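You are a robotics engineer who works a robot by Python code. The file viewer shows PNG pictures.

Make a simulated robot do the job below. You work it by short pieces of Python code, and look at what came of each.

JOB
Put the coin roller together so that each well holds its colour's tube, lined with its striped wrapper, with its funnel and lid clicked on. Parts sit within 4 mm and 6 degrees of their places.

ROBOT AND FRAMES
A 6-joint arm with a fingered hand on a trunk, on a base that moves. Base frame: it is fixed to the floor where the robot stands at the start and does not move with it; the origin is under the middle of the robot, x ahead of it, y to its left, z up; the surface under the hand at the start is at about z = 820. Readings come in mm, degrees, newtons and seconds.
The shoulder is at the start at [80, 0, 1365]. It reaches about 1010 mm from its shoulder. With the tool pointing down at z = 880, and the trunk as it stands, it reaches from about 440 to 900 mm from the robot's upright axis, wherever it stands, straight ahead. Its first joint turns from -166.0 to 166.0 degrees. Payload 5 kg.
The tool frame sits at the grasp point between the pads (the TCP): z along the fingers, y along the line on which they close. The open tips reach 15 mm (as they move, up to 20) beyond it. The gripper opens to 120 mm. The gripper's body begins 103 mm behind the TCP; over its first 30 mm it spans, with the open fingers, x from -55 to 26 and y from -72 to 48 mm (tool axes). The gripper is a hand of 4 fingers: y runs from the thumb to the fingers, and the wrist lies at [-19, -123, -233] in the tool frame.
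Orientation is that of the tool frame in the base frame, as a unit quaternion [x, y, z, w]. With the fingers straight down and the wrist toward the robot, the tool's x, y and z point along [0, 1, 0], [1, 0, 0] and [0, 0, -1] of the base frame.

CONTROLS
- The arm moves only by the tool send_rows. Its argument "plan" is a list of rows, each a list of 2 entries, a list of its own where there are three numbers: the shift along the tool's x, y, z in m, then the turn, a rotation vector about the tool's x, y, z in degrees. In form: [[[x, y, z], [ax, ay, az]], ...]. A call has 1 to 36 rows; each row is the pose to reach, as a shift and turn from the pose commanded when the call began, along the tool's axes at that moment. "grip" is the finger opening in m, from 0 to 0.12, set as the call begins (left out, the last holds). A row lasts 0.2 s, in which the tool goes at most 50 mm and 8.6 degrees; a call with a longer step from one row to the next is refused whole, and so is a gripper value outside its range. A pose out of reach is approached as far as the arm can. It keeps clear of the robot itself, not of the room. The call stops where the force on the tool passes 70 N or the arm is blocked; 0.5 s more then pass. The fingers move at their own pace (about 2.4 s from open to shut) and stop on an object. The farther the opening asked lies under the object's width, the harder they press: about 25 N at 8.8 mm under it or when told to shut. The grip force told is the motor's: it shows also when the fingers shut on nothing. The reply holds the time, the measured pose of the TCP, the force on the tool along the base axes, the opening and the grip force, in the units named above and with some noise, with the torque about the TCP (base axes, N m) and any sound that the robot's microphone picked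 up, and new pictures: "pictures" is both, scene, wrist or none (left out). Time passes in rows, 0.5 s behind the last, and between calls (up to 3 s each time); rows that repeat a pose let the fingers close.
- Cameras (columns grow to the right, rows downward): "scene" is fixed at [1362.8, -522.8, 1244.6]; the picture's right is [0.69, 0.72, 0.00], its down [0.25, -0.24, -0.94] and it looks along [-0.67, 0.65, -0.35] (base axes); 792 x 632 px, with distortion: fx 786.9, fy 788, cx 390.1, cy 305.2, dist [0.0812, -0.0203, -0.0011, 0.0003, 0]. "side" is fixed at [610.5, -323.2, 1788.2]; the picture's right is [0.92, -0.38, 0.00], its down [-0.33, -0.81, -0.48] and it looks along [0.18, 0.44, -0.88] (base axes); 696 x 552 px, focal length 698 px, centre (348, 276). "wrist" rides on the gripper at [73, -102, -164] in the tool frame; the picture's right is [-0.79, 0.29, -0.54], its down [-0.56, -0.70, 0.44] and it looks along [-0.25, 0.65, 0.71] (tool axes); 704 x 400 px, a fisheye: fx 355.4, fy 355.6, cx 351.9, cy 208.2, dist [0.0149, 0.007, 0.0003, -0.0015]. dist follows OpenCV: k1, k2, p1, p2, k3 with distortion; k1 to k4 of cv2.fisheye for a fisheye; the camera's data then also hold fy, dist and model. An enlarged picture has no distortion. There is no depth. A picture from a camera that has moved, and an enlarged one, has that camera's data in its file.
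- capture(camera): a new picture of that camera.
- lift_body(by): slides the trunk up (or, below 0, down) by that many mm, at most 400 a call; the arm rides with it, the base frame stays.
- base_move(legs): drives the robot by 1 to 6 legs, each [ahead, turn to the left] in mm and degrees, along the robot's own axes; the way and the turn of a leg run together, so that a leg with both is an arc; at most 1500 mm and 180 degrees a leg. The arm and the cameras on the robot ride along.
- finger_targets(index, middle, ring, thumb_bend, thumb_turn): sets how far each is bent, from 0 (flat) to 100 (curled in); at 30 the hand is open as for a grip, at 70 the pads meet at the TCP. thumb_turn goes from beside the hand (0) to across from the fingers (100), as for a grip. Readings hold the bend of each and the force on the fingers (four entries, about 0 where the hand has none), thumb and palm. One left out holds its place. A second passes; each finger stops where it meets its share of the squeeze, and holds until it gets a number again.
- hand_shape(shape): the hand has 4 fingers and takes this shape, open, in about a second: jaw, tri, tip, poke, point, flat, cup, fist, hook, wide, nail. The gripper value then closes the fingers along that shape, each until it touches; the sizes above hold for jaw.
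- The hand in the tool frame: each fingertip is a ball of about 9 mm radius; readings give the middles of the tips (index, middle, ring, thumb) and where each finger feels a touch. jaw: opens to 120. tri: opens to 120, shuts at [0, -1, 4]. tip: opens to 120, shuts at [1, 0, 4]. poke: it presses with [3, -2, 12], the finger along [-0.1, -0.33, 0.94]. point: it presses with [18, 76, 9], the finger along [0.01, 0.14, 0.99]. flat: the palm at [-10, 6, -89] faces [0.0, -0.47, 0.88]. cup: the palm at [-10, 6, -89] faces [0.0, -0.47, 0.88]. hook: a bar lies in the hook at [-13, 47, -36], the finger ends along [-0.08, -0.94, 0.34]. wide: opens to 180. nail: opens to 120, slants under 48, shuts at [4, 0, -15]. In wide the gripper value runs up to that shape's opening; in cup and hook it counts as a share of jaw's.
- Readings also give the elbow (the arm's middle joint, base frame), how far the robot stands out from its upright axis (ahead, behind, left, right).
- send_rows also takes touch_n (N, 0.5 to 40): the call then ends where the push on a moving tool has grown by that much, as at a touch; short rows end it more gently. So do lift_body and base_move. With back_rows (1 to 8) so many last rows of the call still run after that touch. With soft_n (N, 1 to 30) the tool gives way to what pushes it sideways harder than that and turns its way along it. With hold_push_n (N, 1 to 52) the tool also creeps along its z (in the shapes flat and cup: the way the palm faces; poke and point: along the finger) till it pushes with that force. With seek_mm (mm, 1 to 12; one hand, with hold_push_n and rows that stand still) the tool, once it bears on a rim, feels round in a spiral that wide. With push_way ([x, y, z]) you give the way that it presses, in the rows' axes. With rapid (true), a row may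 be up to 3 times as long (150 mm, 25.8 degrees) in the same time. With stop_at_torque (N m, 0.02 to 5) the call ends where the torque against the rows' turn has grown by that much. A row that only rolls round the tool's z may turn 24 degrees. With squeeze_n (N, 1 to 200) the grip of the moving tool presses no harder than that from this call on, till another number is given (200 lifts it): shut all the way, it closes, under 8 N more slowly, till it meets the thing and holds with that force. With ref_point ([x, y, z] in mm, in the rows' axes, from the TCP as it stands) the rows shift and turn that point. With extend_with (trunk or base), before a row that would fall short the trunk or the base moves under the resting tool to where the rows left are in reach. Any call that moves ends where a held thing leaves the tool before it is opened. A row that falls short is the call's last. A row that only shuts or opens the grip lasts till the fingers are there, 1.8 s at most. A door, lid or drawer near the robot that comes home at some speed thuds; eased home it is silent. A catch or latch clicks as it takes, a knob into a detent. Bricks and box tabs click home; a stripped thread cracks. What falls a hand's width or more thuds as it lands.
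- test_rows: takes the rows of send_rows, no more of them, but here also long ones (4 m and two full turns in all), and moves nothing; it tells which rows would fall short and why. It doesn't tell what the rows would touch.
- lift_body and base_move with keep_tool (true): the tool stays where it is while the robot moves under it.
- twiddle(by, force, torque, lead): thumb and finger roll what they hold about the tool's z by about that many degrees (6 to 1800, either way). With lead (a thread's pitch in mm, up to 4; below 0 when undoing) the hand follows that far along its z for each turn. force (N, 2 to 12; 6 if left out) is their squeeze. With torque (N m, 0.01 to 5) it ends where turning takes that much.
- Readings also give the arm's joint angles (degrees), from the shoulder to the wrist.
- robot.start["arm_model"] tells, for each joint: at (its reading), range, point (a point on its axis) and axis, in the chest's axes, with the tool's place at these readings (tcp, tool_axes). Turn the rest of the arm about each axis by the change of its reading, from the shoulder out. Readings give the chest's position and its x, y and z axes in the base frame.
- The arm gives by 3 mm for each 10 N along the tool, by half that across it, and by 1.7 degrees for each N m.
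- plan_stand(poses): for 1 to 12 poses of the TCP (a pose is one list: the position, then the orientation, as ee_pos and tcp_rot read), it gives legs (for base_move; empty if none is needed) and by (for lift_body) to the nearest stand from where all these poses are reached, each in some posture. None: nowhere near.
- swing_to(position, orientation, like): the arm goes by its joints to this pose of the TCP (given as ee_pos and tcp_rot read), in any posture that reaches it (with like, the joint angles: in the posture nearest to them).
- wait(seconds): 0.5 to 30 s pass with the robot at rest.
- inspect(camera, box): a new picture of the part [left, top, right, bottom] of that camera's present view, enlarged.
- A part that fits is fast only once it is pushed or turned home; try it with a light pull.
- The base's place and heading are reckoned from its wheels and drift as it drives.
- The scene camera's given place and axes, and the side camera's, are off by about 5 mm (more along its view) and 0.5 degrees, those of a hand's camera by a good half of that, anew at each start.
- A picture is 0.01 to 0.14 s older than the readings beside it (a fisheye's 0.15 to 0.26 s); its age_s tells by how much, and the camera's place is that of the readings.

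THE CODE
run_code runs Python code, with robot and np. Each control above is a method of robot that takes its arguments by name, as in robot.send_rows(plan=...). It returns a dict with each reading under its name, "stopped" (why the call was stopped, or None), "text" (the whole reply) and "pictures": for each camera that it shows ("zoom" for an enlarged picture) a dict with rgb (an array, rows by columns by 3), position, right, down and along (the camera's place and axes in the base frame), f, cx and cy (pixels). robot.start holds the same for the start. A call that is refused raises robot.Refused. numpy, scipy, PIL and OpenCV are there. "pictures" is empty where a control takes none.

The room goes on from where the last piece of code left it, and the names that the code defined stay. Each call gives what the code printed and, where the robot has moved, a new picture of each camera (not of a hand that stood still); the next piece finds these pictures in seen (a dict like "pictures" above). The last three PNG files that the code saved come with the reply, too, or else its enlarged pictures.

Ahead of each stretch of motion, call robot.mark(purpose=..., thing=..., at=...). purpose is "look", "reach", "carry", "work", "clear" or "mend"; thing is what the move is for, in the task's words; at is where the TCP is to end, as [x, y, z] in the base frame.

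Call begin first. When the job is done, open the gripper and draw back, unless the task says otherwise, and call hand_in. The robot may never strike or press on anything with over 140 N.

Request:
begin()

```text
The code runs in /workdir/runs/start0.
clock: 0.0
ee_pos: [666.9, 259.1, 1147.1]
tcp_rot: [0.706, 0.708, 0.0, 0.0]
ft_force: [0.8, -0.6, 0.8]
torque: [0.0, 0.03, 0.01]
grip_width: 119.4
grip_force: 0.0
shape: jaw
bend: [30.0, 30.0, 30.0, 30.0, 97.0]
finger forces: [0.0, 0.1, 0.1, 0.0, 0.1, 0.0]
fingertips: [[8.1, 68.0, 4.2], [-13.9, 69.2, 4.4], [-36.1, 68.5, -0.6], [0.4, -68.9, 2.4]]
joint angles: [-27.4, 45.3, 0.0, 104.4, -17.8, -114.9, 14.8]
elbow: [360.7, 146.0, 1106.1]
trunk travel left (down, up): [-644.0, 196.0]
robot x, y, heading: [-0.0, -2.4, -0.2]
stands out: [758.0, 296.0, 351.0, 338.0]
chest position: [0.6, 0.1, 1365.3]
chest axes: [[1.0, 0.0, -0.0001], [0.0, 1.0, -0.0001], [0.0001, 0.0001, 1.0]]
at 0 s; pictures: scene, wrist, side
```

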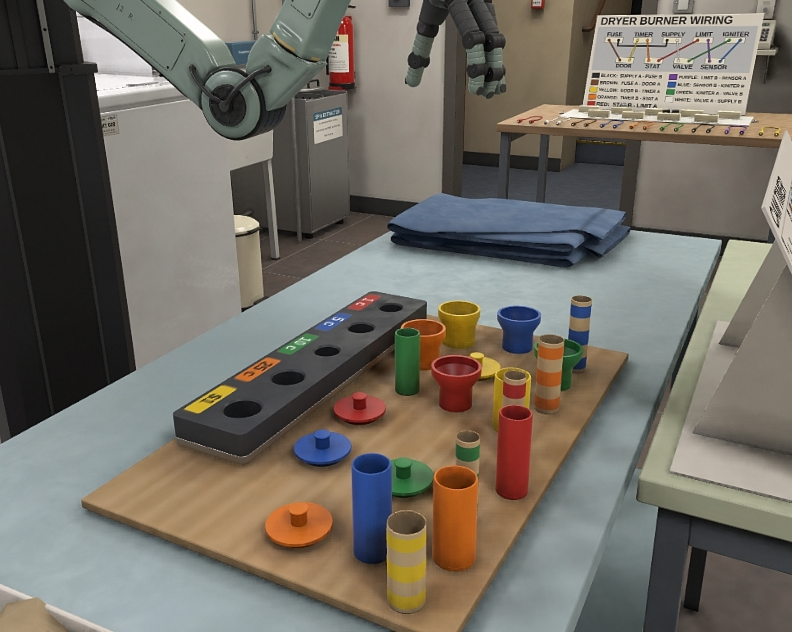

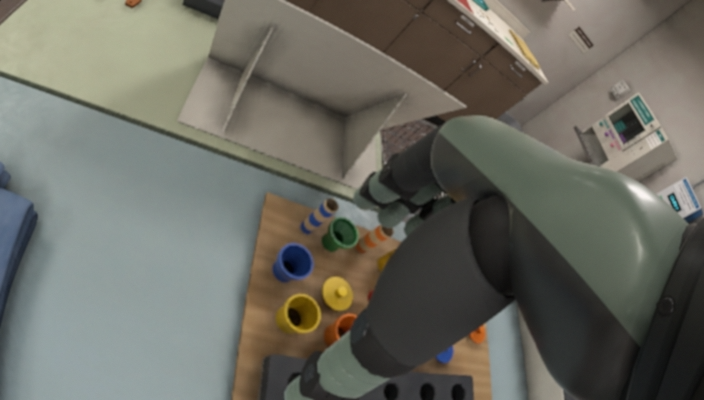

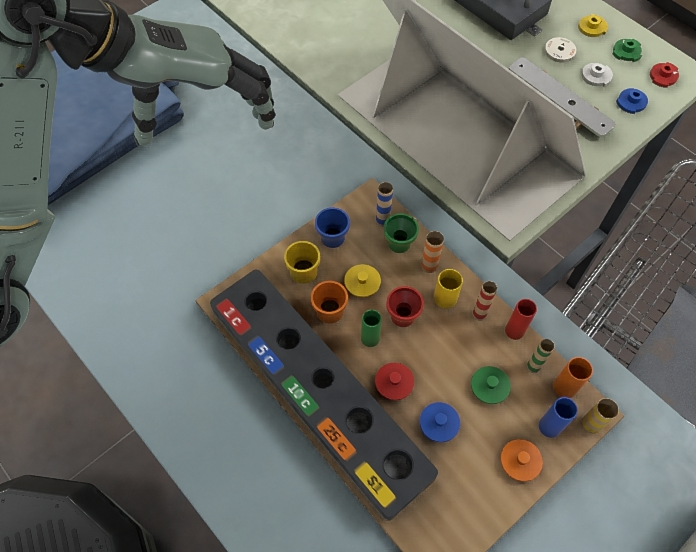

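```python
import numpy as np, cv2
from PIL import Image
print(robot.start.keys())
for k,v in robot.start['pictures'].items():
    print(k, {a:b for a,b in v.items() if a!='rgb'})
print(robot.start['arm_model'])
def save(p,name):
    Image.fromarray(p['rgb']).save(name)
z={}
z['sc1']=robot.inspect(camera='scene',box=[340,280,620,500])['pictures']['zoom']
z['sc2']=robot.inspect(camera='scene',box=[250,400,540,630])['pictures']['zoom']
z['sc3']=robot.inspect(camera='scene',box=[160,270,440,490])['pictures']['zoom']
for k in z:
    save(z[k],k+'.png'); print(k, z[k]['rgb'].shape,{a:b for a,b in z[k].items() if a!='rgb'})
```

```text
dict_keys(['stopped', 'text', 'clock', 'ee_pos', 'tcp_rot', 'ft_force', 'torque', 'grip_width', 'grip_force', 'shape', 'bend', 'finger forces', 'fingertips', 'joint angles', 'elbow', 'trunk travel left (down, up)', 'robot x, y, heading', 'stands out', 'chest position', 'chest axes', 'pictures', 'arm_model'])
scene {'position': array([1362.8, -522.8, 1244.6]), 'right': array([0.6945, 0.7195, 0.    ]), 'down': array([ 0.2532, -0.2444, -0.936 ]), 'along': array([-0.6735,  0.6501, -0.3519]), 'f': 786.9, 'cx': 390.1, 'cy': 305.2, 'fy': 788.0, 'dist': array([ 0.0812, -0.0203, -0.0011,  0.0003,  0.    ]), 'model': 'radial', 'age_s': 0.068}
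wrist {'position': array([ 564.3,  333.4, 1311.5]), 'right': array([ 0.2894, -0.7897,  0.5409]), 'down': array([-0.7006, -0.5598, -0.4425]), 'along': array([ 0.6523, -0.2509, -0.7153]), 'f': 355.4, 'cx': 351.9, 'cy': 208.2, 'fy': 355.6, 'dist': array([ 0.0149,  0.007 ,  0.0003, -0.0015]), 'model': 'fisheye', 'age_s': 0.234}
side {'position': array([ 610.5, -323.2, 1788.2]), 'right': array([ 0.9247, -0.3807,  0.    ]), 'down': array([-0.3344, -0.8122, -0.478 ]), 'along': array([ 0.182 ,  0.442 , -0.8784]), 'f': 698.5, 'cx': 348.0, 'cy': 276.0, 'age_s': 0.085}
{'at': [-27.45, 45.34, 0.0, 104.39, -17.79, -114.87, 14.84], 'range': [[-164.0, 164.0], [-66.0, 124.0], [0.0, 0.0], [2.0, 147.0], [-164.0, 164.0], [-115.0, 115.0], [-172.0, 172.0]], 'point': [[79.9, -0.1, 105.1], [79.9, -0.1, 0.1], [157.0, 39.9, -85.8], [361.0, 145.9, -258.5], [439.3, 186.6, -184.0], [542.7, 240.2, 15.6], [584.8, 240.3, -40.3]], 'axis': [[0.0001, 0.0001, -1.0], [0.4609, -0.8874, 0.0], [0.0, 0.0, 0.0], [0.4609, -0.8874, 0.0], [0.4472, 0.2322, 0.8638], [0.2047, -0.9667, 0.1539], [0.6019, 0.0003, -0.7986]], 'slides': [False, False, False, False, False, False, False], 'tcp': [665.6, 259.8, -217.4], 'tool_axes': [[-0.0001, 1.0, 0.0003], [1.0, 0.0001, 0.0001], [0.0001, 0.0003, -1.0]]}
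sc1 (632, 792, 3) {'position': array([1362.8, -522.8, 1244.6]), 'right': array([0.6945, 0.7195, 0.    ]), 'down': array([ 0.2532, -0.2444, -0.936 ]), 'along': array([-0.6735,  0.6501, -0.3519]), 'f': 2238.6, 'cx': 142.4, 'cy': 76.2, 'age_s': 0.068}
sc2 (632, 792, 3) {'position': array([1362.8, -522.8, 1244.6]), 'right': array([0.6945, 0.7195, 0.    ]), 'down': array([ 0.2532, -0.2444, -0.936 ]), 'along': array([-0.6735,  0.6501, -0.3519]), 'f': 2157.1, 'cx': 382.7, 'cy': -252.8, 'age_s': 0.068}
sc3 (632, 792, 3) {'position': array([1362.8, -522.8, 1244.6]), 'right': array([0.6945, 0.7195, 0.    ]), 'down': array([ 0.2532, -0.2444, -0.936 ]), 'along': array([-0.6735,  0.6501, -0.3519]), 'f': 2238.6, 'cx': 650.1, 'cy': 104.6, 'age_s': 0.068}
at 0 s; pictures: sc1.png, sc2.png, sc3.png
```

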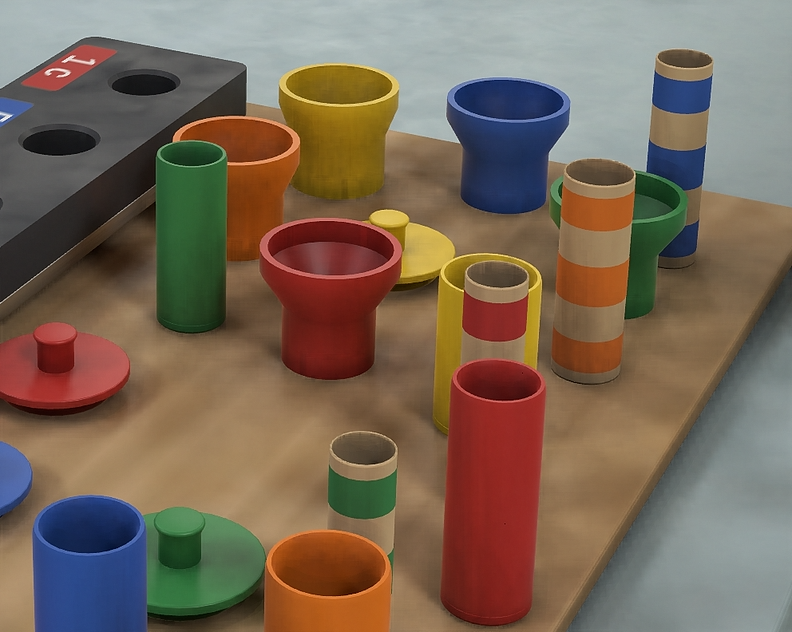

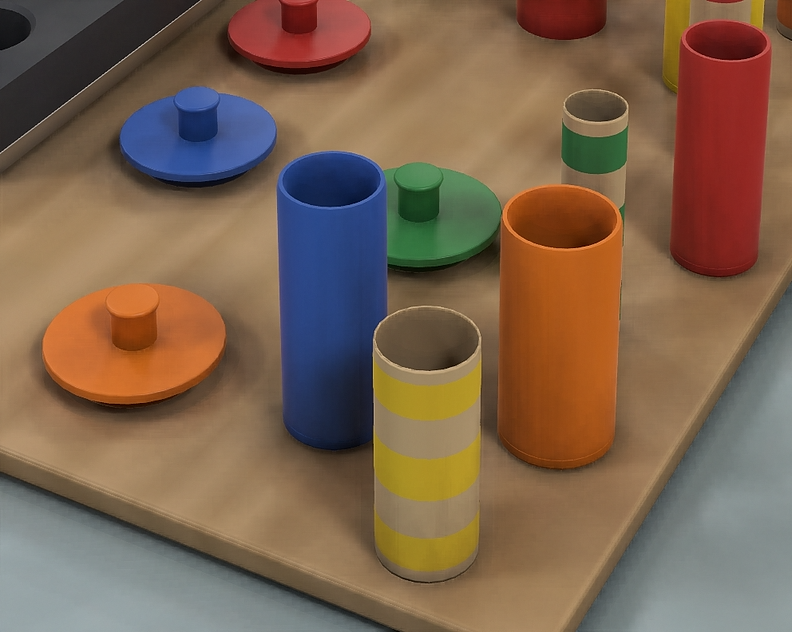

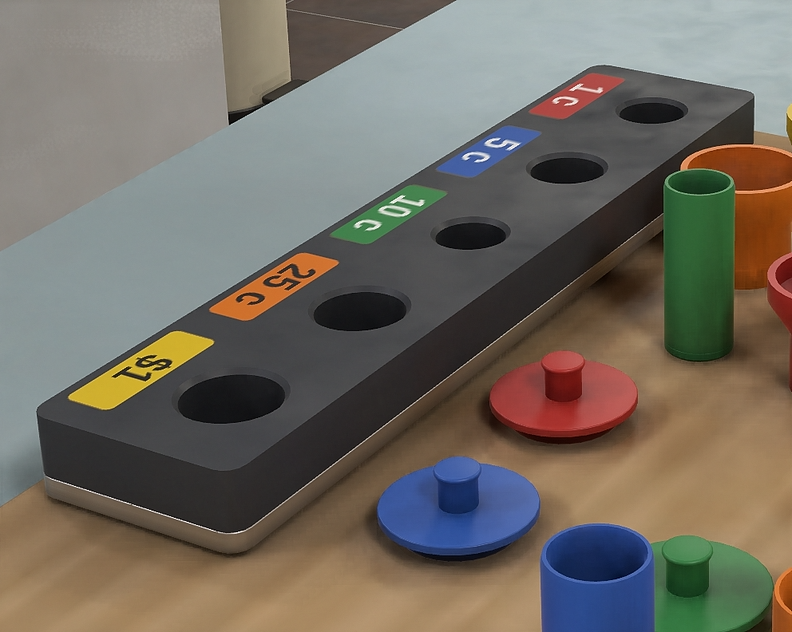

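```python
z['si1']=robot.inspect(camera='side',box=[270,170,480,350])['pictures']['zoom']
z['si2']=robot.inspect(camera='side',box=[410,270,640,490])['pictures']['zoom']
z['si3']=robot.inspect(camera='side',box=[190,260,480,530])['pictures']['zoom']
for k in ['si1','si2','si3']:
    save(z[k],k+'.png'); print(k, z[k]['rgb'].shape,{a:b for a,b in z[k].items() if a!='rgb'})
```

```text
si1 (552, 696, 3) {'position': array([ 610.5, -323.2, 1788.2]), 'right': array([ 0.9247, -0.3807,  0.    ]), 'down': array([-0.3344, -0.8122, -0.478 ]), 'along': array([ 0.182 ,  0.442 , -0.8784]), 'f': 2142.0, 'cx': 265.2, 'cy': 325.1, 'age_s': 0.085}
si2 (552, 696, 3) {'position': array([ 610.5, -323.2, 1788.2]), 'right': array([ 0.9247, -0.3807,  0.    ]), 'down': array([-0.3344, -0.8122, -0.478 ]), 'along': array([ 0.182 ,  0.442 , -0.8784]), 'f': 1752.5, 'cx': -96.1, 'cy': 15.1, 'age_s': 0.085}
si3 (552, 696, 3) {'position': array([ 610.5, -323.2, 1788.2]), 'right': array([ 0.9247, -0.3807,  0.    ]), 'down': array([-0.3344, -0.8122, -0.478 ]), 'along': array([ 0.182 ,  0.442 , -0.8784]), 'f': 1428.0, 'cx': 374.6, 'cy': 32.7, 'age_s': 0.085}
at 0 s; pictures: si1.png, si2.png, si3.png
```

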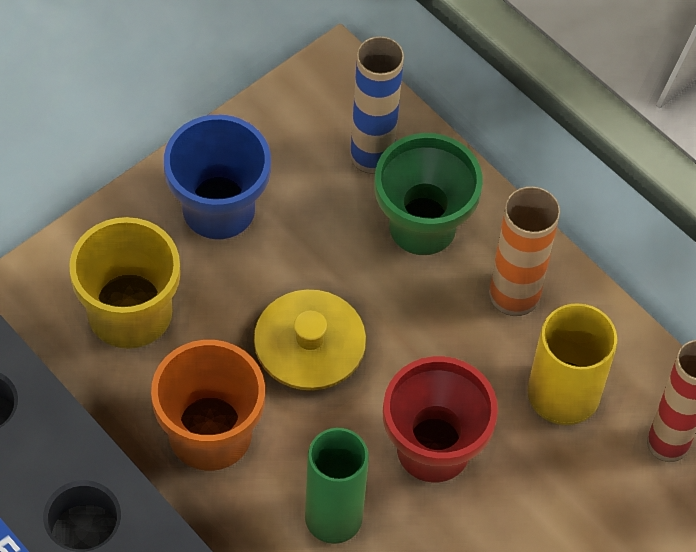

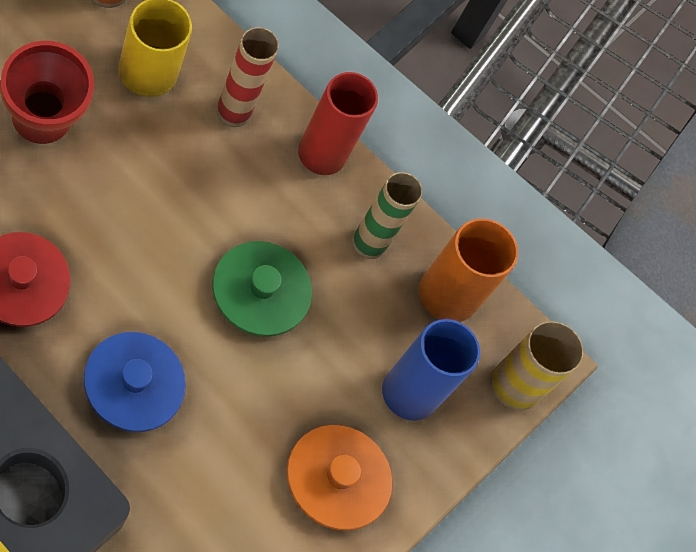

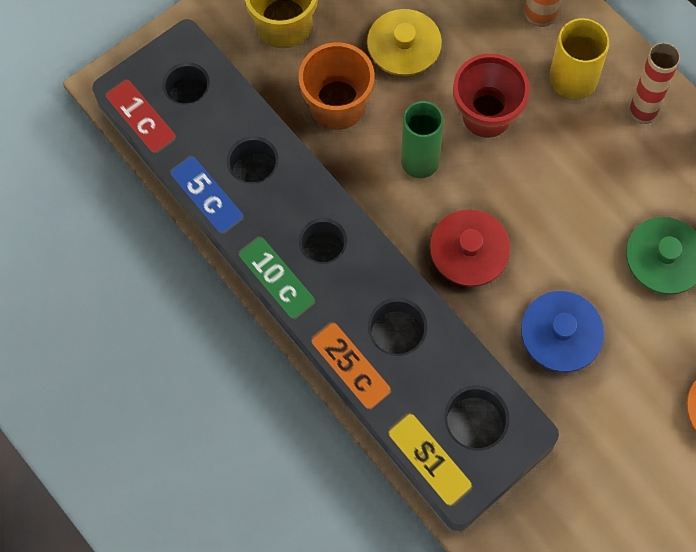

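```python
def ray(p,u,v):
    d=p['along']+p['right']*(u-p['cx'])/p['f']+p['down']*(v-p['cy'])/p['f']
    return p['position'].astype(float), d/np.linalg.norm(d)
def proj(p,X):
    X=np.asarray(X,float)-p['position']
    zz=X@p['along']
    return np.stack([p['cx']+p['f']*(X@p['right'])/zz, p['cy']+p['f']*(X@p['down'])/zz],-1)
def tri(*obs):
    A=np.zeros((3,3));b=np.zeros(3)
    for p,u,v in obs:
        o,d=ray(p,u,v);M=np.eye(3)-np.outer(d,d);A+=M;b+=M@o
    X=np.linalg.solve(A,b)
    res=[np.linalg.norm(np.cross(X-ray(p,u,v)[0],ray(p,u,v)[1])) for p,u,v in obs]
    return X,res
def onz(p,u,v,zz):
    o,d=ray(p,u,v);return o+d*(zz-o[2])/d[2]
obs={
'tube_green':(('sc1',191,153),('si1',338,454)),
'tube_yellow':(('sc1',491,272),('si1',579,335)),
'tube_red':(('sc1',498,381),('si2',352,94)),
'tube_blue':(('sc2',332,179),('si2',450,346)),
'tube_orange':(('sc2',562,216),('si2',486,247)),
'wrap_blue':(('sc1',684,58),('si1',380,55)),
'wrap_orange':(('sc1',599,172),('si1',532,209)),
'wrap_red':(('sc1',497,275),('si2',259,44)),
'wrap_green':(('sc1',363,448),('si2',403,189)),
'wrap_yellow':(('sc2',427,339),('si2',555,347)),
'fun_yellow':(('sc1',339,85),('si1',125,266)),
'fun_blue':(('sc1',508,99),('si1',217,160)),
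'fun_orange':(('sc1',236,140),('si1',208,390)),
'fun_red':(('sc1',331,249),('si1',440,407)),
'fun_green':(('sc1',619,197),('si1',428,178)),
'lid_yellow':(('sc1',389,217),('si1',310,326)),
'lid_red':(('sc3',563,360),('si2',22,270)),
'lid_blue':(('sc3',457,468),('si2',137,373)),
'lid_green':(('sc2',419,175),('si2',266,279)),
'lid_orange':(('sc2',132,298),('si2',344,470)),
'well_red':(('sc3',652,110),('si3',186,83)),
'well_blue':(('sc3',567,168),('si3',253,160)),
'well_green':(('sc3',471,233),('si3',323,241)),
'well_orange':(('sc3',362,308),('si3',398,327)),
'well_yellow':(('sc3',233,396),('si3',477,418)),
}
rough={}
for k,o in obs.items():
    X,r=tri(*[(z[a],u,v) for a,u,v in o]);rough[k]=X
    print(k,X.round(1),np.round(r,1))
```

```text
tube_green [798.5  46.  910.9] [1.7 1.7]
tube_yellow [930.6  64.3 899.3] [1.6 1.6]
tube_red [1001.5  -24.3  917.1] [0.8 0.8]
tube_blue [ 976.3 -170.1  918.5] [0.5 0.5]
tube_orange [1025.6 -128.7  910.7] [0.7 0.7]
wrap_blue [899.3 228.6 929.8] [2.1 2.1]
wrap_orange [932.5 124.5 920.7] [1.5 1.5]
wrap_red [965.7  20.2 925.3] [1.3 1.3]
wrap_green [999.  -84.4 916.8] [0.9 0.9]
wrap_yellow [1032.7 -188.8  903.9] [0.5 0.5]
fun_yellow [748.4 189.3 886.9] [2.8 2.8]
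fun_blue [812.4 228.7 887.4] [2.7 2.7]
fun_orange [760.4 110.7 886.5] [2.2 2.2]
fun_red [858.1  61.1 885. ] [1.8 1.8]
fun_green [905.9 179.3 885.3] [2. 2.]
lid_yellow [824.  135.7 863.4] [2.6 2.6]
lid_red [802.8 -29.9 862.1] [2.1 2.1]
lid_blue [ 836.1 -107.6  861.3] [1.6 1.6]
lid_green [926.3 -86.7 861. ] [1.5 1.5]
lid_orange [ 914.2 -196.5  860.3] [1.4 1.4]
well_red [661.  152.6 874.5] [2.6 2.6]
well_blue [684.7  78.3 873.6] [2.4 2.4]
well_green [708.    4.6 872.8] [2.3 2.3]
well_orange [731.9 -69.2 872. ] [2.4 2.4]
well_yellow [ 755.4 -143.2  870.9] [2.1 2.1]
at 0 s; pictures: none, as the robot has not moved
```

```python
S=robot.start['pictures']
def projd(p,X):
    X=np.atleast_2d(np.asarray(X,float))-p['position']
    zz=X@p['along'];x=(X@p['right'])/zz;y=(X@p['down'])/zz
    if p.get('model')=='radial':
        k1,k2,p1,p2,k3=p['dist'];r2=x*x+y*y;g=1+k1*r2+k2*r2**2+k3*r2**3
        x,y=x*g+2*p1*x*y+p2*(r2+2*x*x),y*g+p1*(r2+2*y*y)+2*p2*x*y
    elif p.get('model')=='fisheye':
        r=np.hypot(x,y);th=np.arctan2(np.hypot(X@p['right'],X@p['down']),zz);k=p['dist']
        td=th*(1+k[0]*th**2+k[1]*th**4+k[2]*th**6+k[3]*th**8)
        a=np.arctan2(X@p['down'],X@p['right']);x=td*np.cos(a);y=td*np.sin(a)
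    return np.stack([p['cx']+p['f']*x,p['cy']+p.get('fy',p['f'])*y],-1)
def zoom_at(cam,X,mag=6,ref=None):
    p=(ref or S)[cam];H,W=p['rgb'].shape[:2]
    u,v=projd(p,X)[0];w=W/mag;h=H/mag
    l=int(round(np.clip(u-w/2,0,W-w)));t=int(round(np.clip(v-h/2,0,H-h)))
    return robot.inspect(camera=cam,box=[l,t,int(l+w),int(t+h)])['pictures']['zoom']
Z={}
for k,X in rough.items():
    c=X.copy()
    if not k.startswith('well'): c[2]=(c[2]+838)/2
    Z[k]={'scene':zoom_at('scene',c,6 if c[1]>-100 or k[:3] in('lid','wel') else 5),'side':zoom_at('side',c,6)}
def montage(ims,name,cols=3,scale=1.0):
    h=max(i.shape[0] for i in ims);w=max(i.shape[1] for i in ims)
    rows=(len(ims)+cols-1)//cols
    M=np.zeros((rows*h,cols*w,3),np.uint8)
    for n,i in enumerate(ims):
        M[n//cols*h:n//cols*h+i.shape[0],n%cols*w:n%cols*w+i.shape[1]]=i
    if scale!=1:M=cv2.resize(M,None,fx=scale,fy=scale,interpolation=cv2.INTER_AREA)
    Image.fromarray(M).save(name)
montage([Z['fun_red']['scene']['rgb'],Z['fun_red']['side']['rgb'],Z['fun_yellow']['scene']['rgb'],Z['fun_yellow']['side']['rgb']],'m1.png',2)
montage([Z['lid_orange']['scene']['rgb'],Z['lid_orange']['side']['rgb'],Z['well_yellow']['scene']['rgb'],Z['well_yellow']['side']['rgb']],'m2.png',2)
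montage([Z['tube_red']['scene']['rgb'],Z['tube_red']['side']['rgb'],Z['wrap_yellow']['scene']['rgb'],Z['wrap_yellow']['side']['rgb']],'m3.png',2)
```

```text
at 0 s; pictures: m1.png, m2.png, m3.png
```

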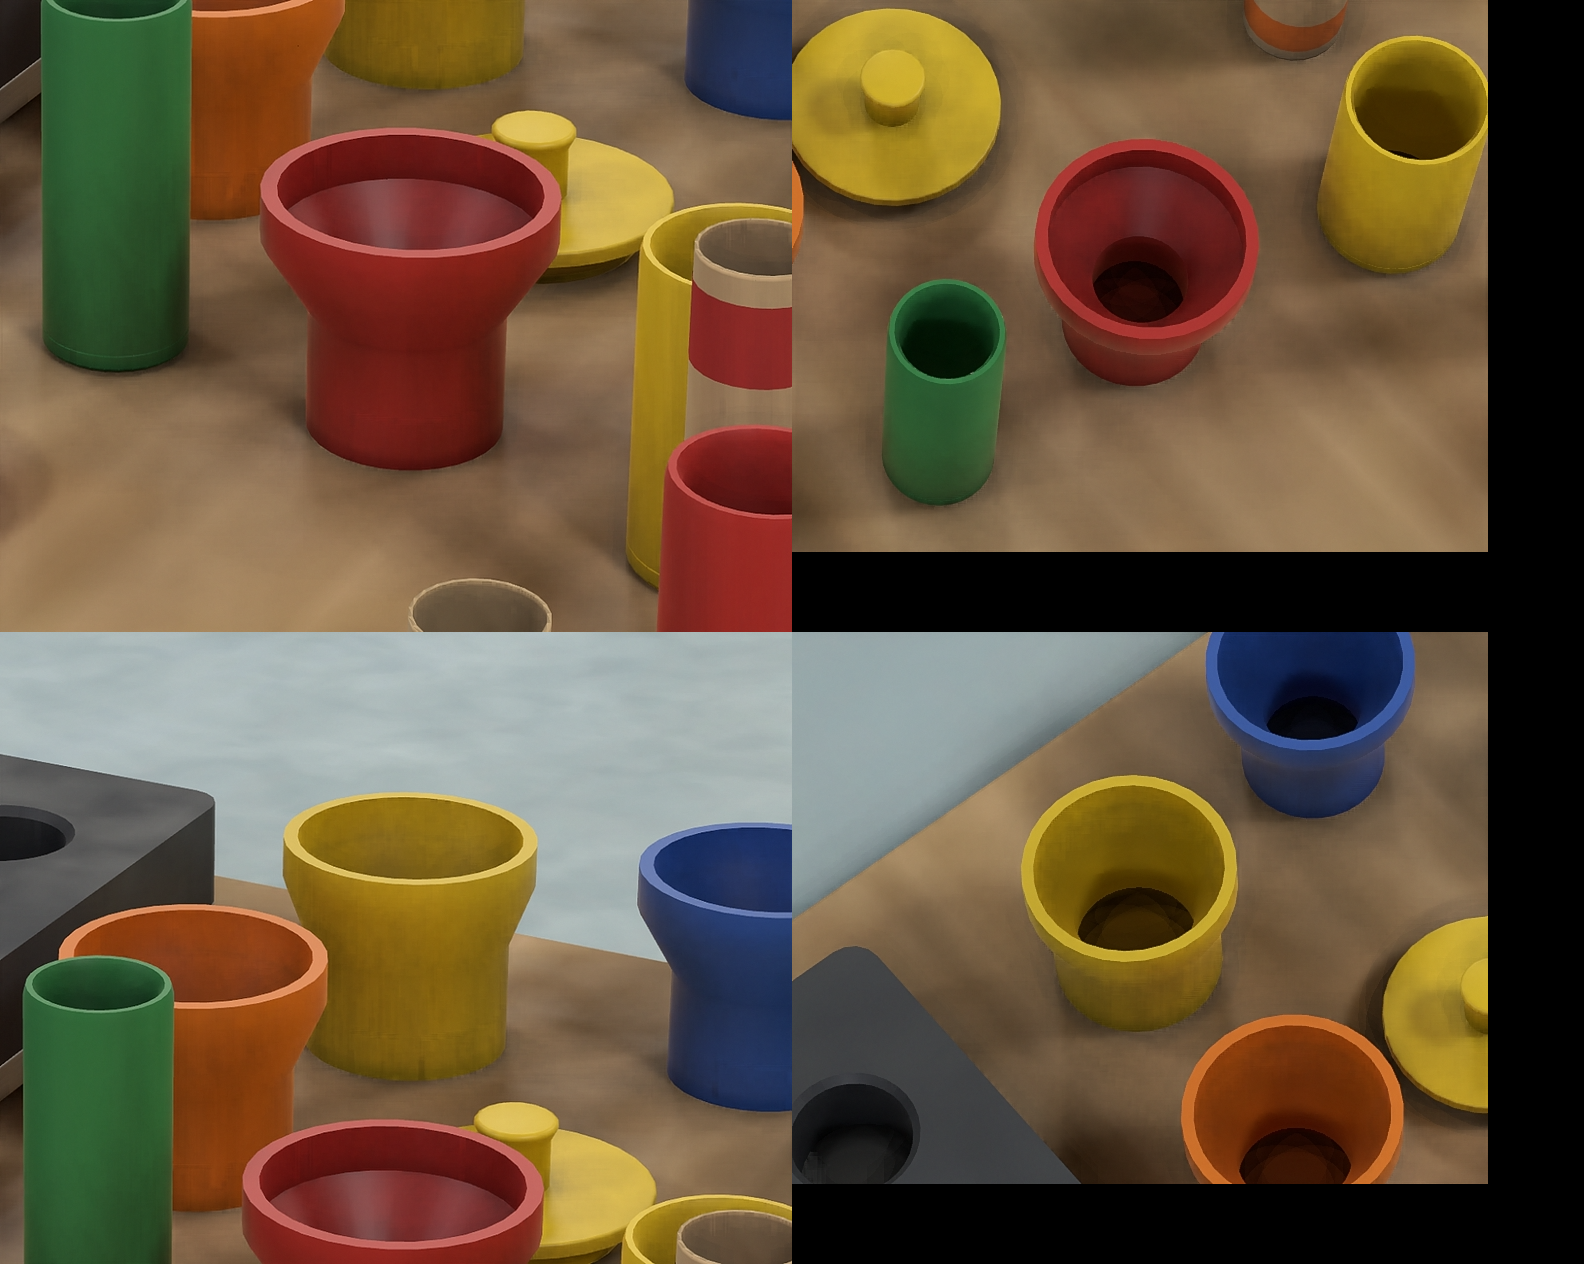

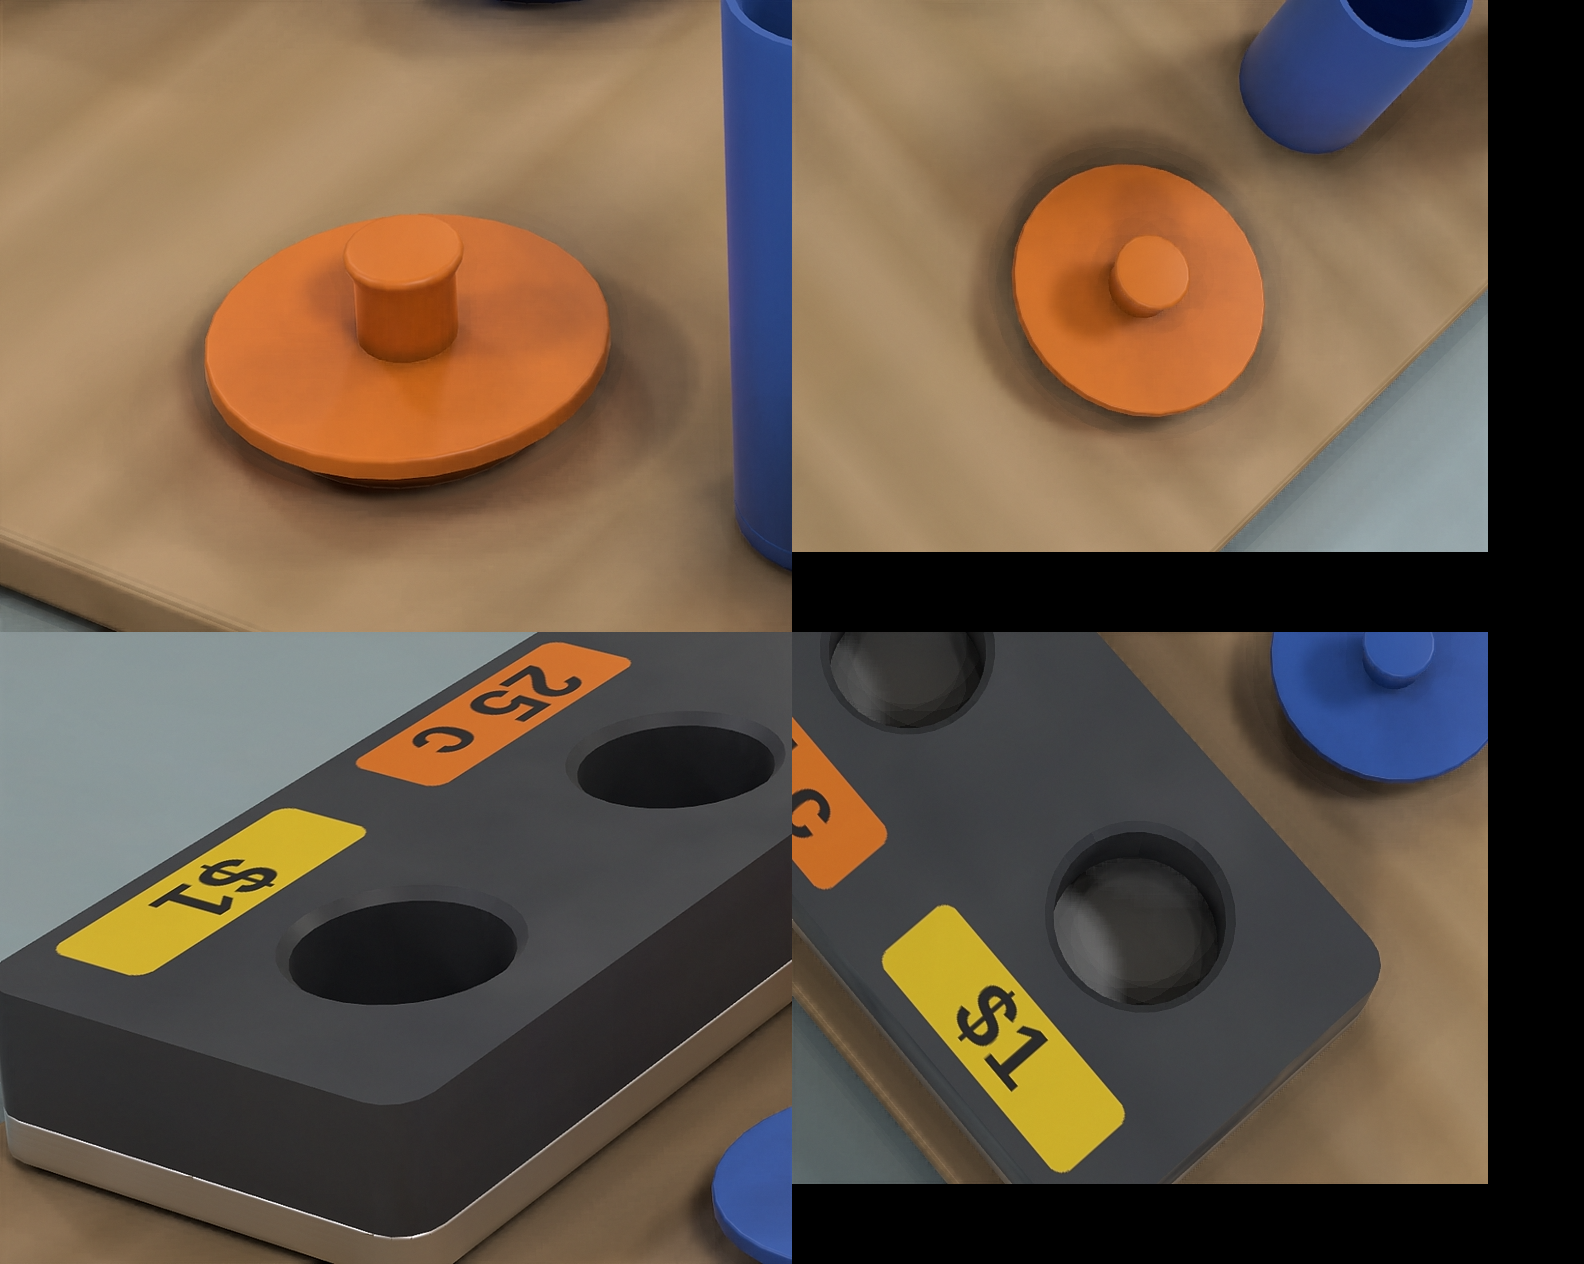

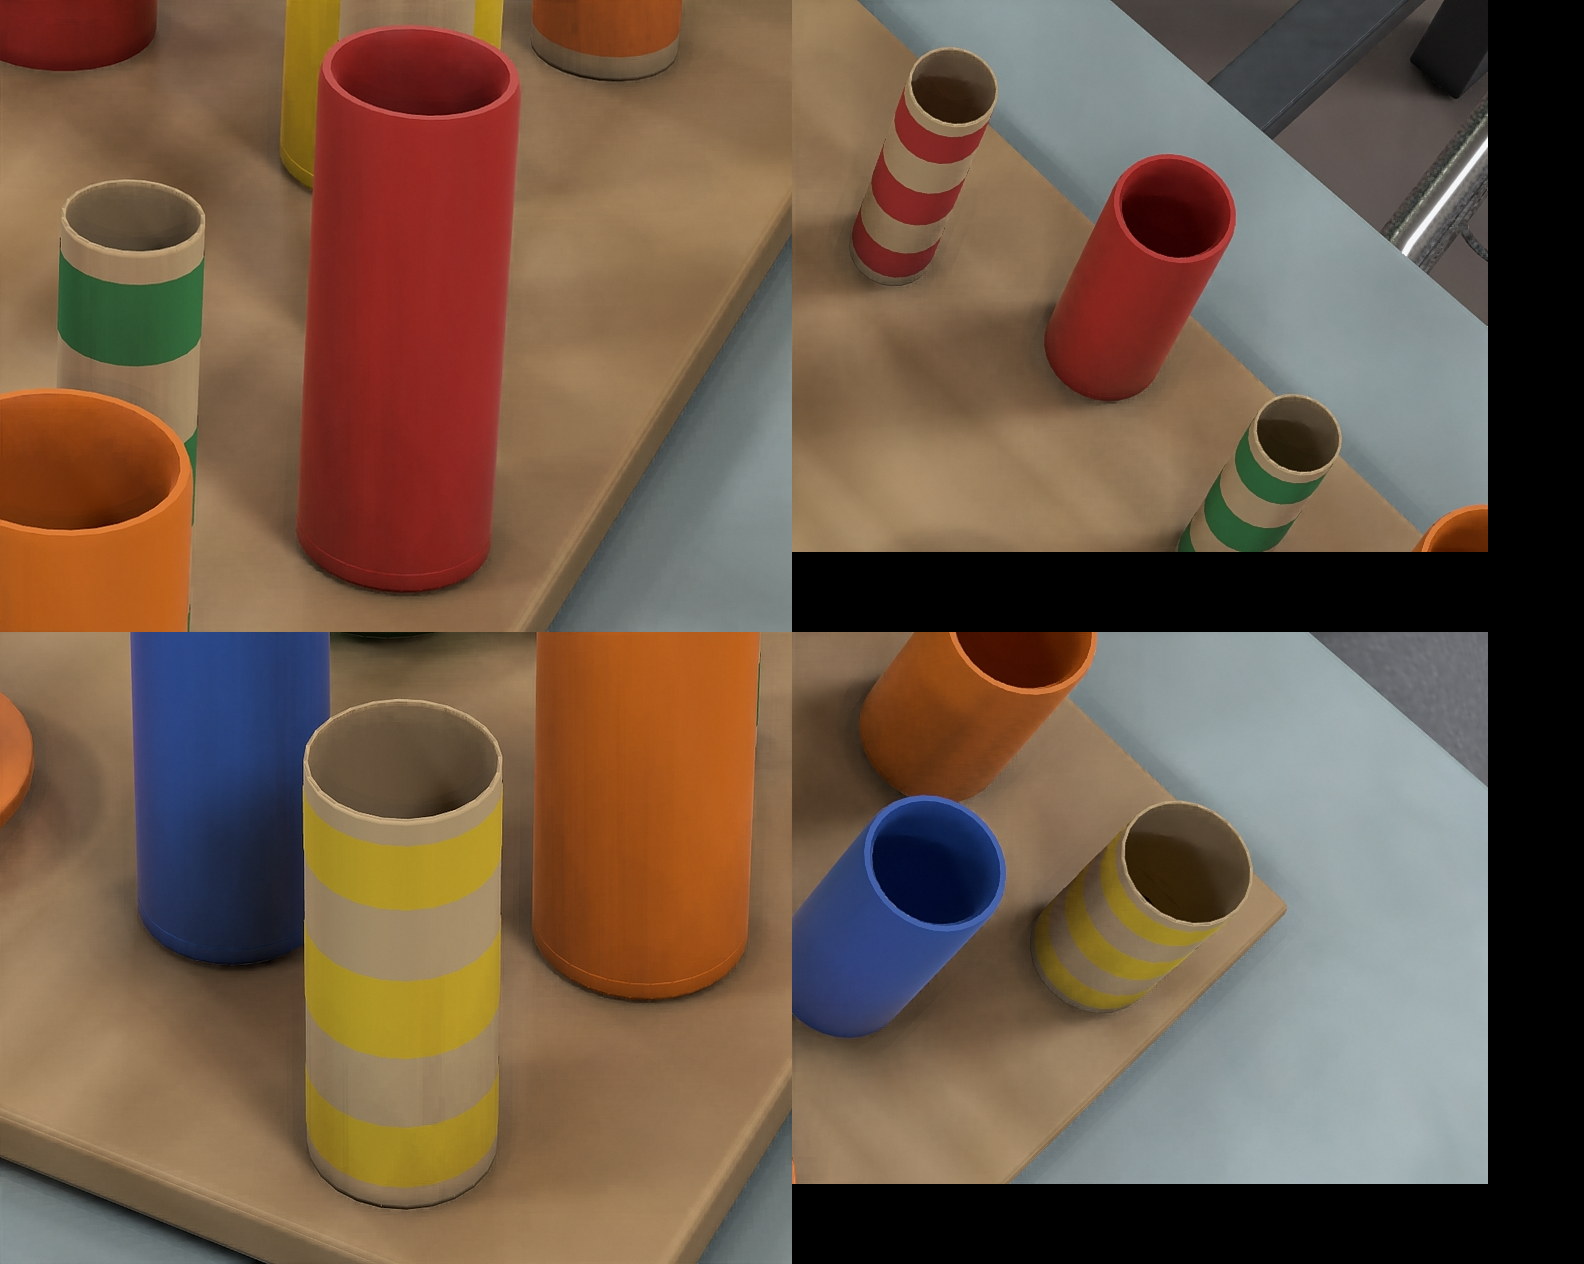

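```python
from scipy.ndimage import map_coordinates, gaussian_filter
from scipy.optimize import least_squares, minimize
def prep(p,s=1.0):
    key='_g%g'%s
    if key not in p:
        p[key]=np.stack([gaussian_filter(np.sqrt(p['rgb'][...,c].astype(float)/255)*255,s) for c in range(3)],-1)
    return p[key]
def samp(im,uv):
    return np.stack([map_coordinates(im[...,c],[uv[...,1]-0.5*0,uv[...,0]-0.5*0],order=1,mode='nearest') for c in range(3)],-1)
def circ(c,r,th,ax=None):
    if ax is None: e1,e2=np.array([1.,0,0]),np.array([0,1.,0])
    else:
        ax=ax/np.linalg.norm(ax);e1=np.array([1.,0,0])-ax*ax[0];e1/=np.linalg.norm(e1);e2=np.cross(ax,e1)
    return np.asarray(c)+r*(np.cos(th)[:,None]*e1+np.sin(th)[:,None]*e2)
def edge_score(p,c,r,th,s=1.0,d=1.0,ax=None,cap=40):
    im=prep(p,s)
    a=proj(p,circ(c,r,th,ax));b=proj(p,circ(c,r,th+1e-3,ax));t=b-a;t/=np.linalg.norm(t,axis=1)[:,None]
    n=np.stack([t[:,1],-t[:,0]],1)
    g=np.linalg.norm(samp(im,a+n*d)-samp(im,a-n*d),axis=1)
    return np.mean(np.sqrt(g+1))
TH=np.linspace(0,2*np.pi,120,endpoint=False)
def fit_rings(p,c0,rs0,th=TH,ax=None,sig=(3,1.5,0.8),fixr=False):
    x=np.r_[c0[:2],rs0] if not fixr else np.array(c0[:2],float)
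    for s in sig:
        f=lambda x:-sum(edge_score(p,[x[0],x[1],c0[2]],r,th,s,s,ax) for r in (x[2:] if not fixr else rs0))
        sim=np.vstack([x,x+np.eye(len(x))*0.15*s])
        x=minimize(f,x,method='Nelder-Mead',options=dict(initial_simplex=sim,xatol=.005,fatol=1e-4)).x
    return np.array([x[0],x[1],c0[2]]),(x[2:] if not fixr else np.array(rs0)),-f(x)
def draw(p,circles,im=None,col=(255,0,255)):
    im=p['rgb'].copy() if im is None else im
    for cc in circles:
        c,r=cc[:2];ax=cc[2] if len(cc)>2 else None
        for u,v in proj(p,circ(c,r,np.linspace(0,2*np.pi,48,endpoint=False),ax)):
            if 0<=u<im.shape[1]-1 and 0<=v<im.shape[0]-1: cv2.circle(im,(int(round(u*16)),int(round(v*16))),16,col,-1,cv2.LINE_AA,4)
    return im
def crop(im,uv,h):
    u,v=int(uv[0]),int(uv[1]);P=np.pad(im,((h,h),(h,h),(0,0)))
    return P[max(v,0):max(v,0)+2*h,max(u,0):max(u,0)+2*h]
# radial scan for radii
for k,o in obs.items():
    out=[]
    for (a,u,v),cam in zip(o,['scene','side']):
        c=onz(z[a],u,v,rough[k][2]);p=Z[k][cam]
        rr=np.arange(4,30,0.1);sc=np.array([edge_score(p,c,r,TH,1.2,1.2) for r in rr])
        pk=[i for i in range(1,len(rr)-1) if sc[i]>sc[i-1] and sc[i]>sc[i+1]]
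        pk=sorted(pk,key=lambda i:-sc[i])[:3]
        out.append([(round(rr[i],1),round(sc[i],1)) for i in pk])
    print(k,[[ (float(a),float(b)) for a,b in o_] for o_ in out])
```

```text
tube_green [[(12.2, 7.5), (13.2, 7.4), (21.4, 2.3)], [(12.0, 7.8), (13.4, 5.2), (6.6, 2.2)]]
tube_yellow [[(16.0, 4.4), (13.0, 4.4), (14.7, 4.0)], [(16.4, 7.3), (17.7, 5.1), (12.9, 2.5)]]
tube_red [[(12.6, 6.1), (13.7, 5.5), (19.5, 2.1)], [(12.7, 7.7), (14.0, 6.2), (9.9, 2.8)]]
tube_blue [[(13.9, 6.2), (15.1, 5.4), (14.7, 5.2)], [(14.2, 6.9), (10.7, 2.4), (4.3, 2.4)]]
tube_orange [[(15.4, 6.1), (16.7, 5.0), (13.8, 2.2)], [(15.2, 7.7), (16.6, 6.1), (5.3, 2.2)]]
wrap_blue [[(11.0, 7.6), (4.1, 2.1), (26.1, 1.9)], [(10.7, 8.6), (11.7, 4.1), (15.0, 2.7)]]
wrap_orange [[(12.4, 7.2), (24.3, 2.3), (18.9, 2.1)], [(12.2, 8.1), (13.3, 3.9), (15.8, 2.5)]]
wrap_red [[(9.6, 7.0), (10.8, 5.3), (17.1, 4.0)], [(9.5, 7.2), (10.0, 6.1), (12.6, 2.9)]]
wrap_green [[(9.1, 6.4), (9.7, 6.1), (18.0, 2.1)], [(8.9, 7.8), (11.8, 3.2), (18.0, 2.0)]]
wrap_yellow [[(13.3, 7.2), (14.3, 5.3), (18.9, 2.5)], [(13.2, 7.7), (15.7, 2.8), (4.5, 2.3)]]
fun_yellow [[(23.9, 6.7), (26.7, 6.2), (5.2, 1.7)], [(22.9, 5.1), (27.5, 4.4), (24.4, 3.9)]]
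fun_blue [[(24.1, 8.4), (27.2, 6.2), (15.4, 1.6)], [(23.6, 5.5), (27.1, 4.9), (4.1, 2.1)]]
fun_orange [[(24.0, 7.4), (27.0, 7.1), (11.2, 2.4)], [(23.7, 7.5), (26.8, 6.6), (4.2, 2.7)]]
fun_red [[(26.0, 5.8), (23.3, 4.4), (28.2, 3.7)], [(23.8, 6.7), (26.8, 5.1), (19.8, 2.8)]]
fun_green [[(22.7, 3.0), (25.8, 2.9), (29.0, 2.8)], [(23.8, 6.5), (26.8, 5.1), (18.5, 2.7)]]
lid_yellow [[(7.8, 6.4), (10.7, 3.0), (10.4, 3.0)], [(7.7, 4.0), (21.1, 2.6), (27.6, 2.4)]]
lid_red [[(7.6, 4.4), (9.2, 3.0), (9.4, 3.0)], [(8.1, 4.0), (7.7, 3.9), (28.8, 2.4)]]
lid_blue [[(7.8, 4.6), (27.4, 1.8), (25.5, 1.8)], [(8.1, 4.3), (23.4, 2.6), (9.3, 2.2)]]
lid_green [[(8.3, 4.3), (11.6, 1.9), (13.0, 1.8)], [(8.2, 4.7), (22.4, 2.2), (29.4, 2.2)]]
lid_orange [[(7.7, 3.2), (9.0, 2.9), (26.1, 1.5)], [(8.5, 3.7), (7.9, 3.5), (23.5, 2.5)]]
well_red [[(17.1, 6.2), (10.6, 3.2), (15.1, 1.8)], [(16.9, 4.2), (14.1, 3.9), (15.6, 3.2)]]
well_blue [[(18.0, 5.7), (13.0, 3.3), (9.8, 1.6)], [(15.8, 4.5), (17.9, 3.4), (10.4, 2.5)]]
well_green [[(16.4, 5.5), (11.1, 3.3), (14.5, 1.8)], [(14.3, 4.6), (16.3, 3.7), (9.5, 2.8)]]
well_orange [[(19.8, 3.3), (19.0, 3.3), (14.6, 3.1)], [(17.5, 4.6), (19.3, 3.3), (12.4, 2.6)]]
well_yellow [[(19.8, 3.3), (16.7, 3.3), (11.5, 1.5)], [(18.7, 5.1), (20.6, 3.7), (12.9, 2.5)]]
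at 0 s; pictures: none, as the robot has not moved
```

```python
R0={'tube_green':[12.0,13.4],'tube_yellow':[16.3,17.7],'tube_red':[12.6,14.0],'tube_blue':[13.8,15.2],'tube_orange':[15.3,16.7],
'wrap_blue':[10.8],'wrap_orange':[12.3],'wrap_red':[9.6],'wrap_green':[9.0],'wrap_yellow':[13.3]}
for c in ['yellow','blue','orange','red','green']:
    R0['fun_'+c]=[23.9,26.9];R0['lid_'+c]=[7.9]
R0.update({'well_red':[16.9],'well_blue':[18.0],'well_green':[16.4],'well_orange':[19.5],'well_yellow':[20.6]})
FIT={}
ims={'scene':[],'side':[]}
for k,o in obs.items():
    FIT[k]={}
    for (a,u,v),cam in zip(o,['scene','side']):
        c=onz(z[a],u,v,rough[k][2]);p=Z[k][cam]
        best=None
        for dx,dy in [(0,0),(1,0),(-1,0),(0,1),(0,-1)]:
            c1,_,s=fit_rings(p,c+[dx,dy,0],R0[k],fixr=True,sig=(2,))
            if best is None or s>best[1]:best=(c1,s)
        c1,r1,s=fit_rings(p,best[0],R0[k],sig=(1.2,0.8))
        FIT[k][cam]=(c1,r1)
        ims[cam].append(crop(draw(p,[(c1,r) for r in r1]),proj(p,c1),160))
    print(k,[(FIT[k][c][0].round(1).tolist(),FIT[k][c][1].round(2).tolist()) for c in FIT[k]])
montage(ims['scene'],'m1.png',5);montage(ims['side'],'m2.png',5)
```

```text
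tube_green [([798.5, 48.3, 910.9], [12.22, 13.48]), ([797.5, 44.4, 910.9], [12.04, 13.38])]
tube_yellow [([931.7, 65.0, 899.3], [16.48, 17.72]), ([929.3, 62.4, 899.3], [16.32, 17.63])]
tube_red [([1001.3, -22.7, 917.1], [12.84, 14.07]), ([1001.1, -25.2, 917.1], [12.67, 13.96])]
tube_blue [([976.3, -169.8, 918.5], [13.84, 15.07]), ([975.8, -171.2, 918.5], [13.7, 15.07])]
tube_orange [([1025.8, -128.2, 910.7], [15.4, 16.62]), ([1025.3, -129.6, 910.7], [15.27, 16.57])]
wrap_blue [([899.1, 232.5, 929.8], [10.89]), ([897.7, 226.5, 929.8], [10.69])]
wrap_orange [([932.5, 127.2, 920.7], [12.42]), ([931.4, 122.9, 920.7], [12.24])]
wrap_red [([965.4, 22.5, 925.3], [9.8]), ([965.3, 19.1, 925.3], [9.69])]
wrap_green [([999.3, -83.3, 916.8], [9.19]), ([998.9, -85.2, 916.8], [9.1])]
wrap_yellow [([1032.5, -188.0, 903.9], [13.45]), ([1032.7, -189.5, 903.9], [13.39])]
fun_yellow [([746.9, 194.5, 886.9], [24.06, 27.18]), ([746.7, 187.7, 886.9], [23.74, 26.79])]
fun_blue [([812.1, 233.3, 887.4], [24.04, 27.15]), ([810.9, 226.8, 887.4], [23.71, 26.74])]
fun_orange [([759.8, 114.3, 886.5], [23.96, 27.0]), ([759.2, 108.9, 886.5], [23.76, 26.81])]
fun_red [([856.8, 64.8, 885.0], [24.04, 27.13]), ([857.2, 59.7, 885.0], [23.79, 26.81])]
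fun_green [([904.1, 184.8, 885.3], [24.07, 27.2]), ([904.8, 177.6, 885.3], [23.77, 26.81])]
lid_yellow [([824.2, 139.0, 863.4], [8.32]), ([822.8, 133.8, 863.4], [7.99])]
lid_red [([803.5, -28.2, 862.1], [8.33]), ([802.1, -31.6, 862.1], [7.94])]
lid_blue [([836.7, -106.2, 861.3], [8.3]), ([835.6, -109.1, 861.3], [7.94])]
lid_green [([926.4, -85.5, 861.0], [8.1]), ([925.9, -88.0, 861.0], [7.99])]
lid_orange [([915.1, -195.5, 860.3], [8.24]), ([914.4, -197.9, 860.3], [7.9])]
well_red [([660.2, 156.3, 874.5], [17.16]), ([659.4, 150.0, 874.5], [16.97])]
well_blue [([683.6, 82.0, 873.6], [18.2]), ([683.1, 76.5, 873.6], [18.02])]
well_green [([707.3, 7.6, 872.8], [16.54]), ([706.8, 2.8, 872.8], [16.4])]
well_orange [([731.0, -66.9, 872.0], [19.72]), ([730.6, -70.9, 872.0], [19.59])]
well_yellow [([754.1, -140.9, 870.9], [20.79]), ([754.4, -144.8, 870.9], [20.7])]
at 0 s; pictures: m1.png, m2.png
```

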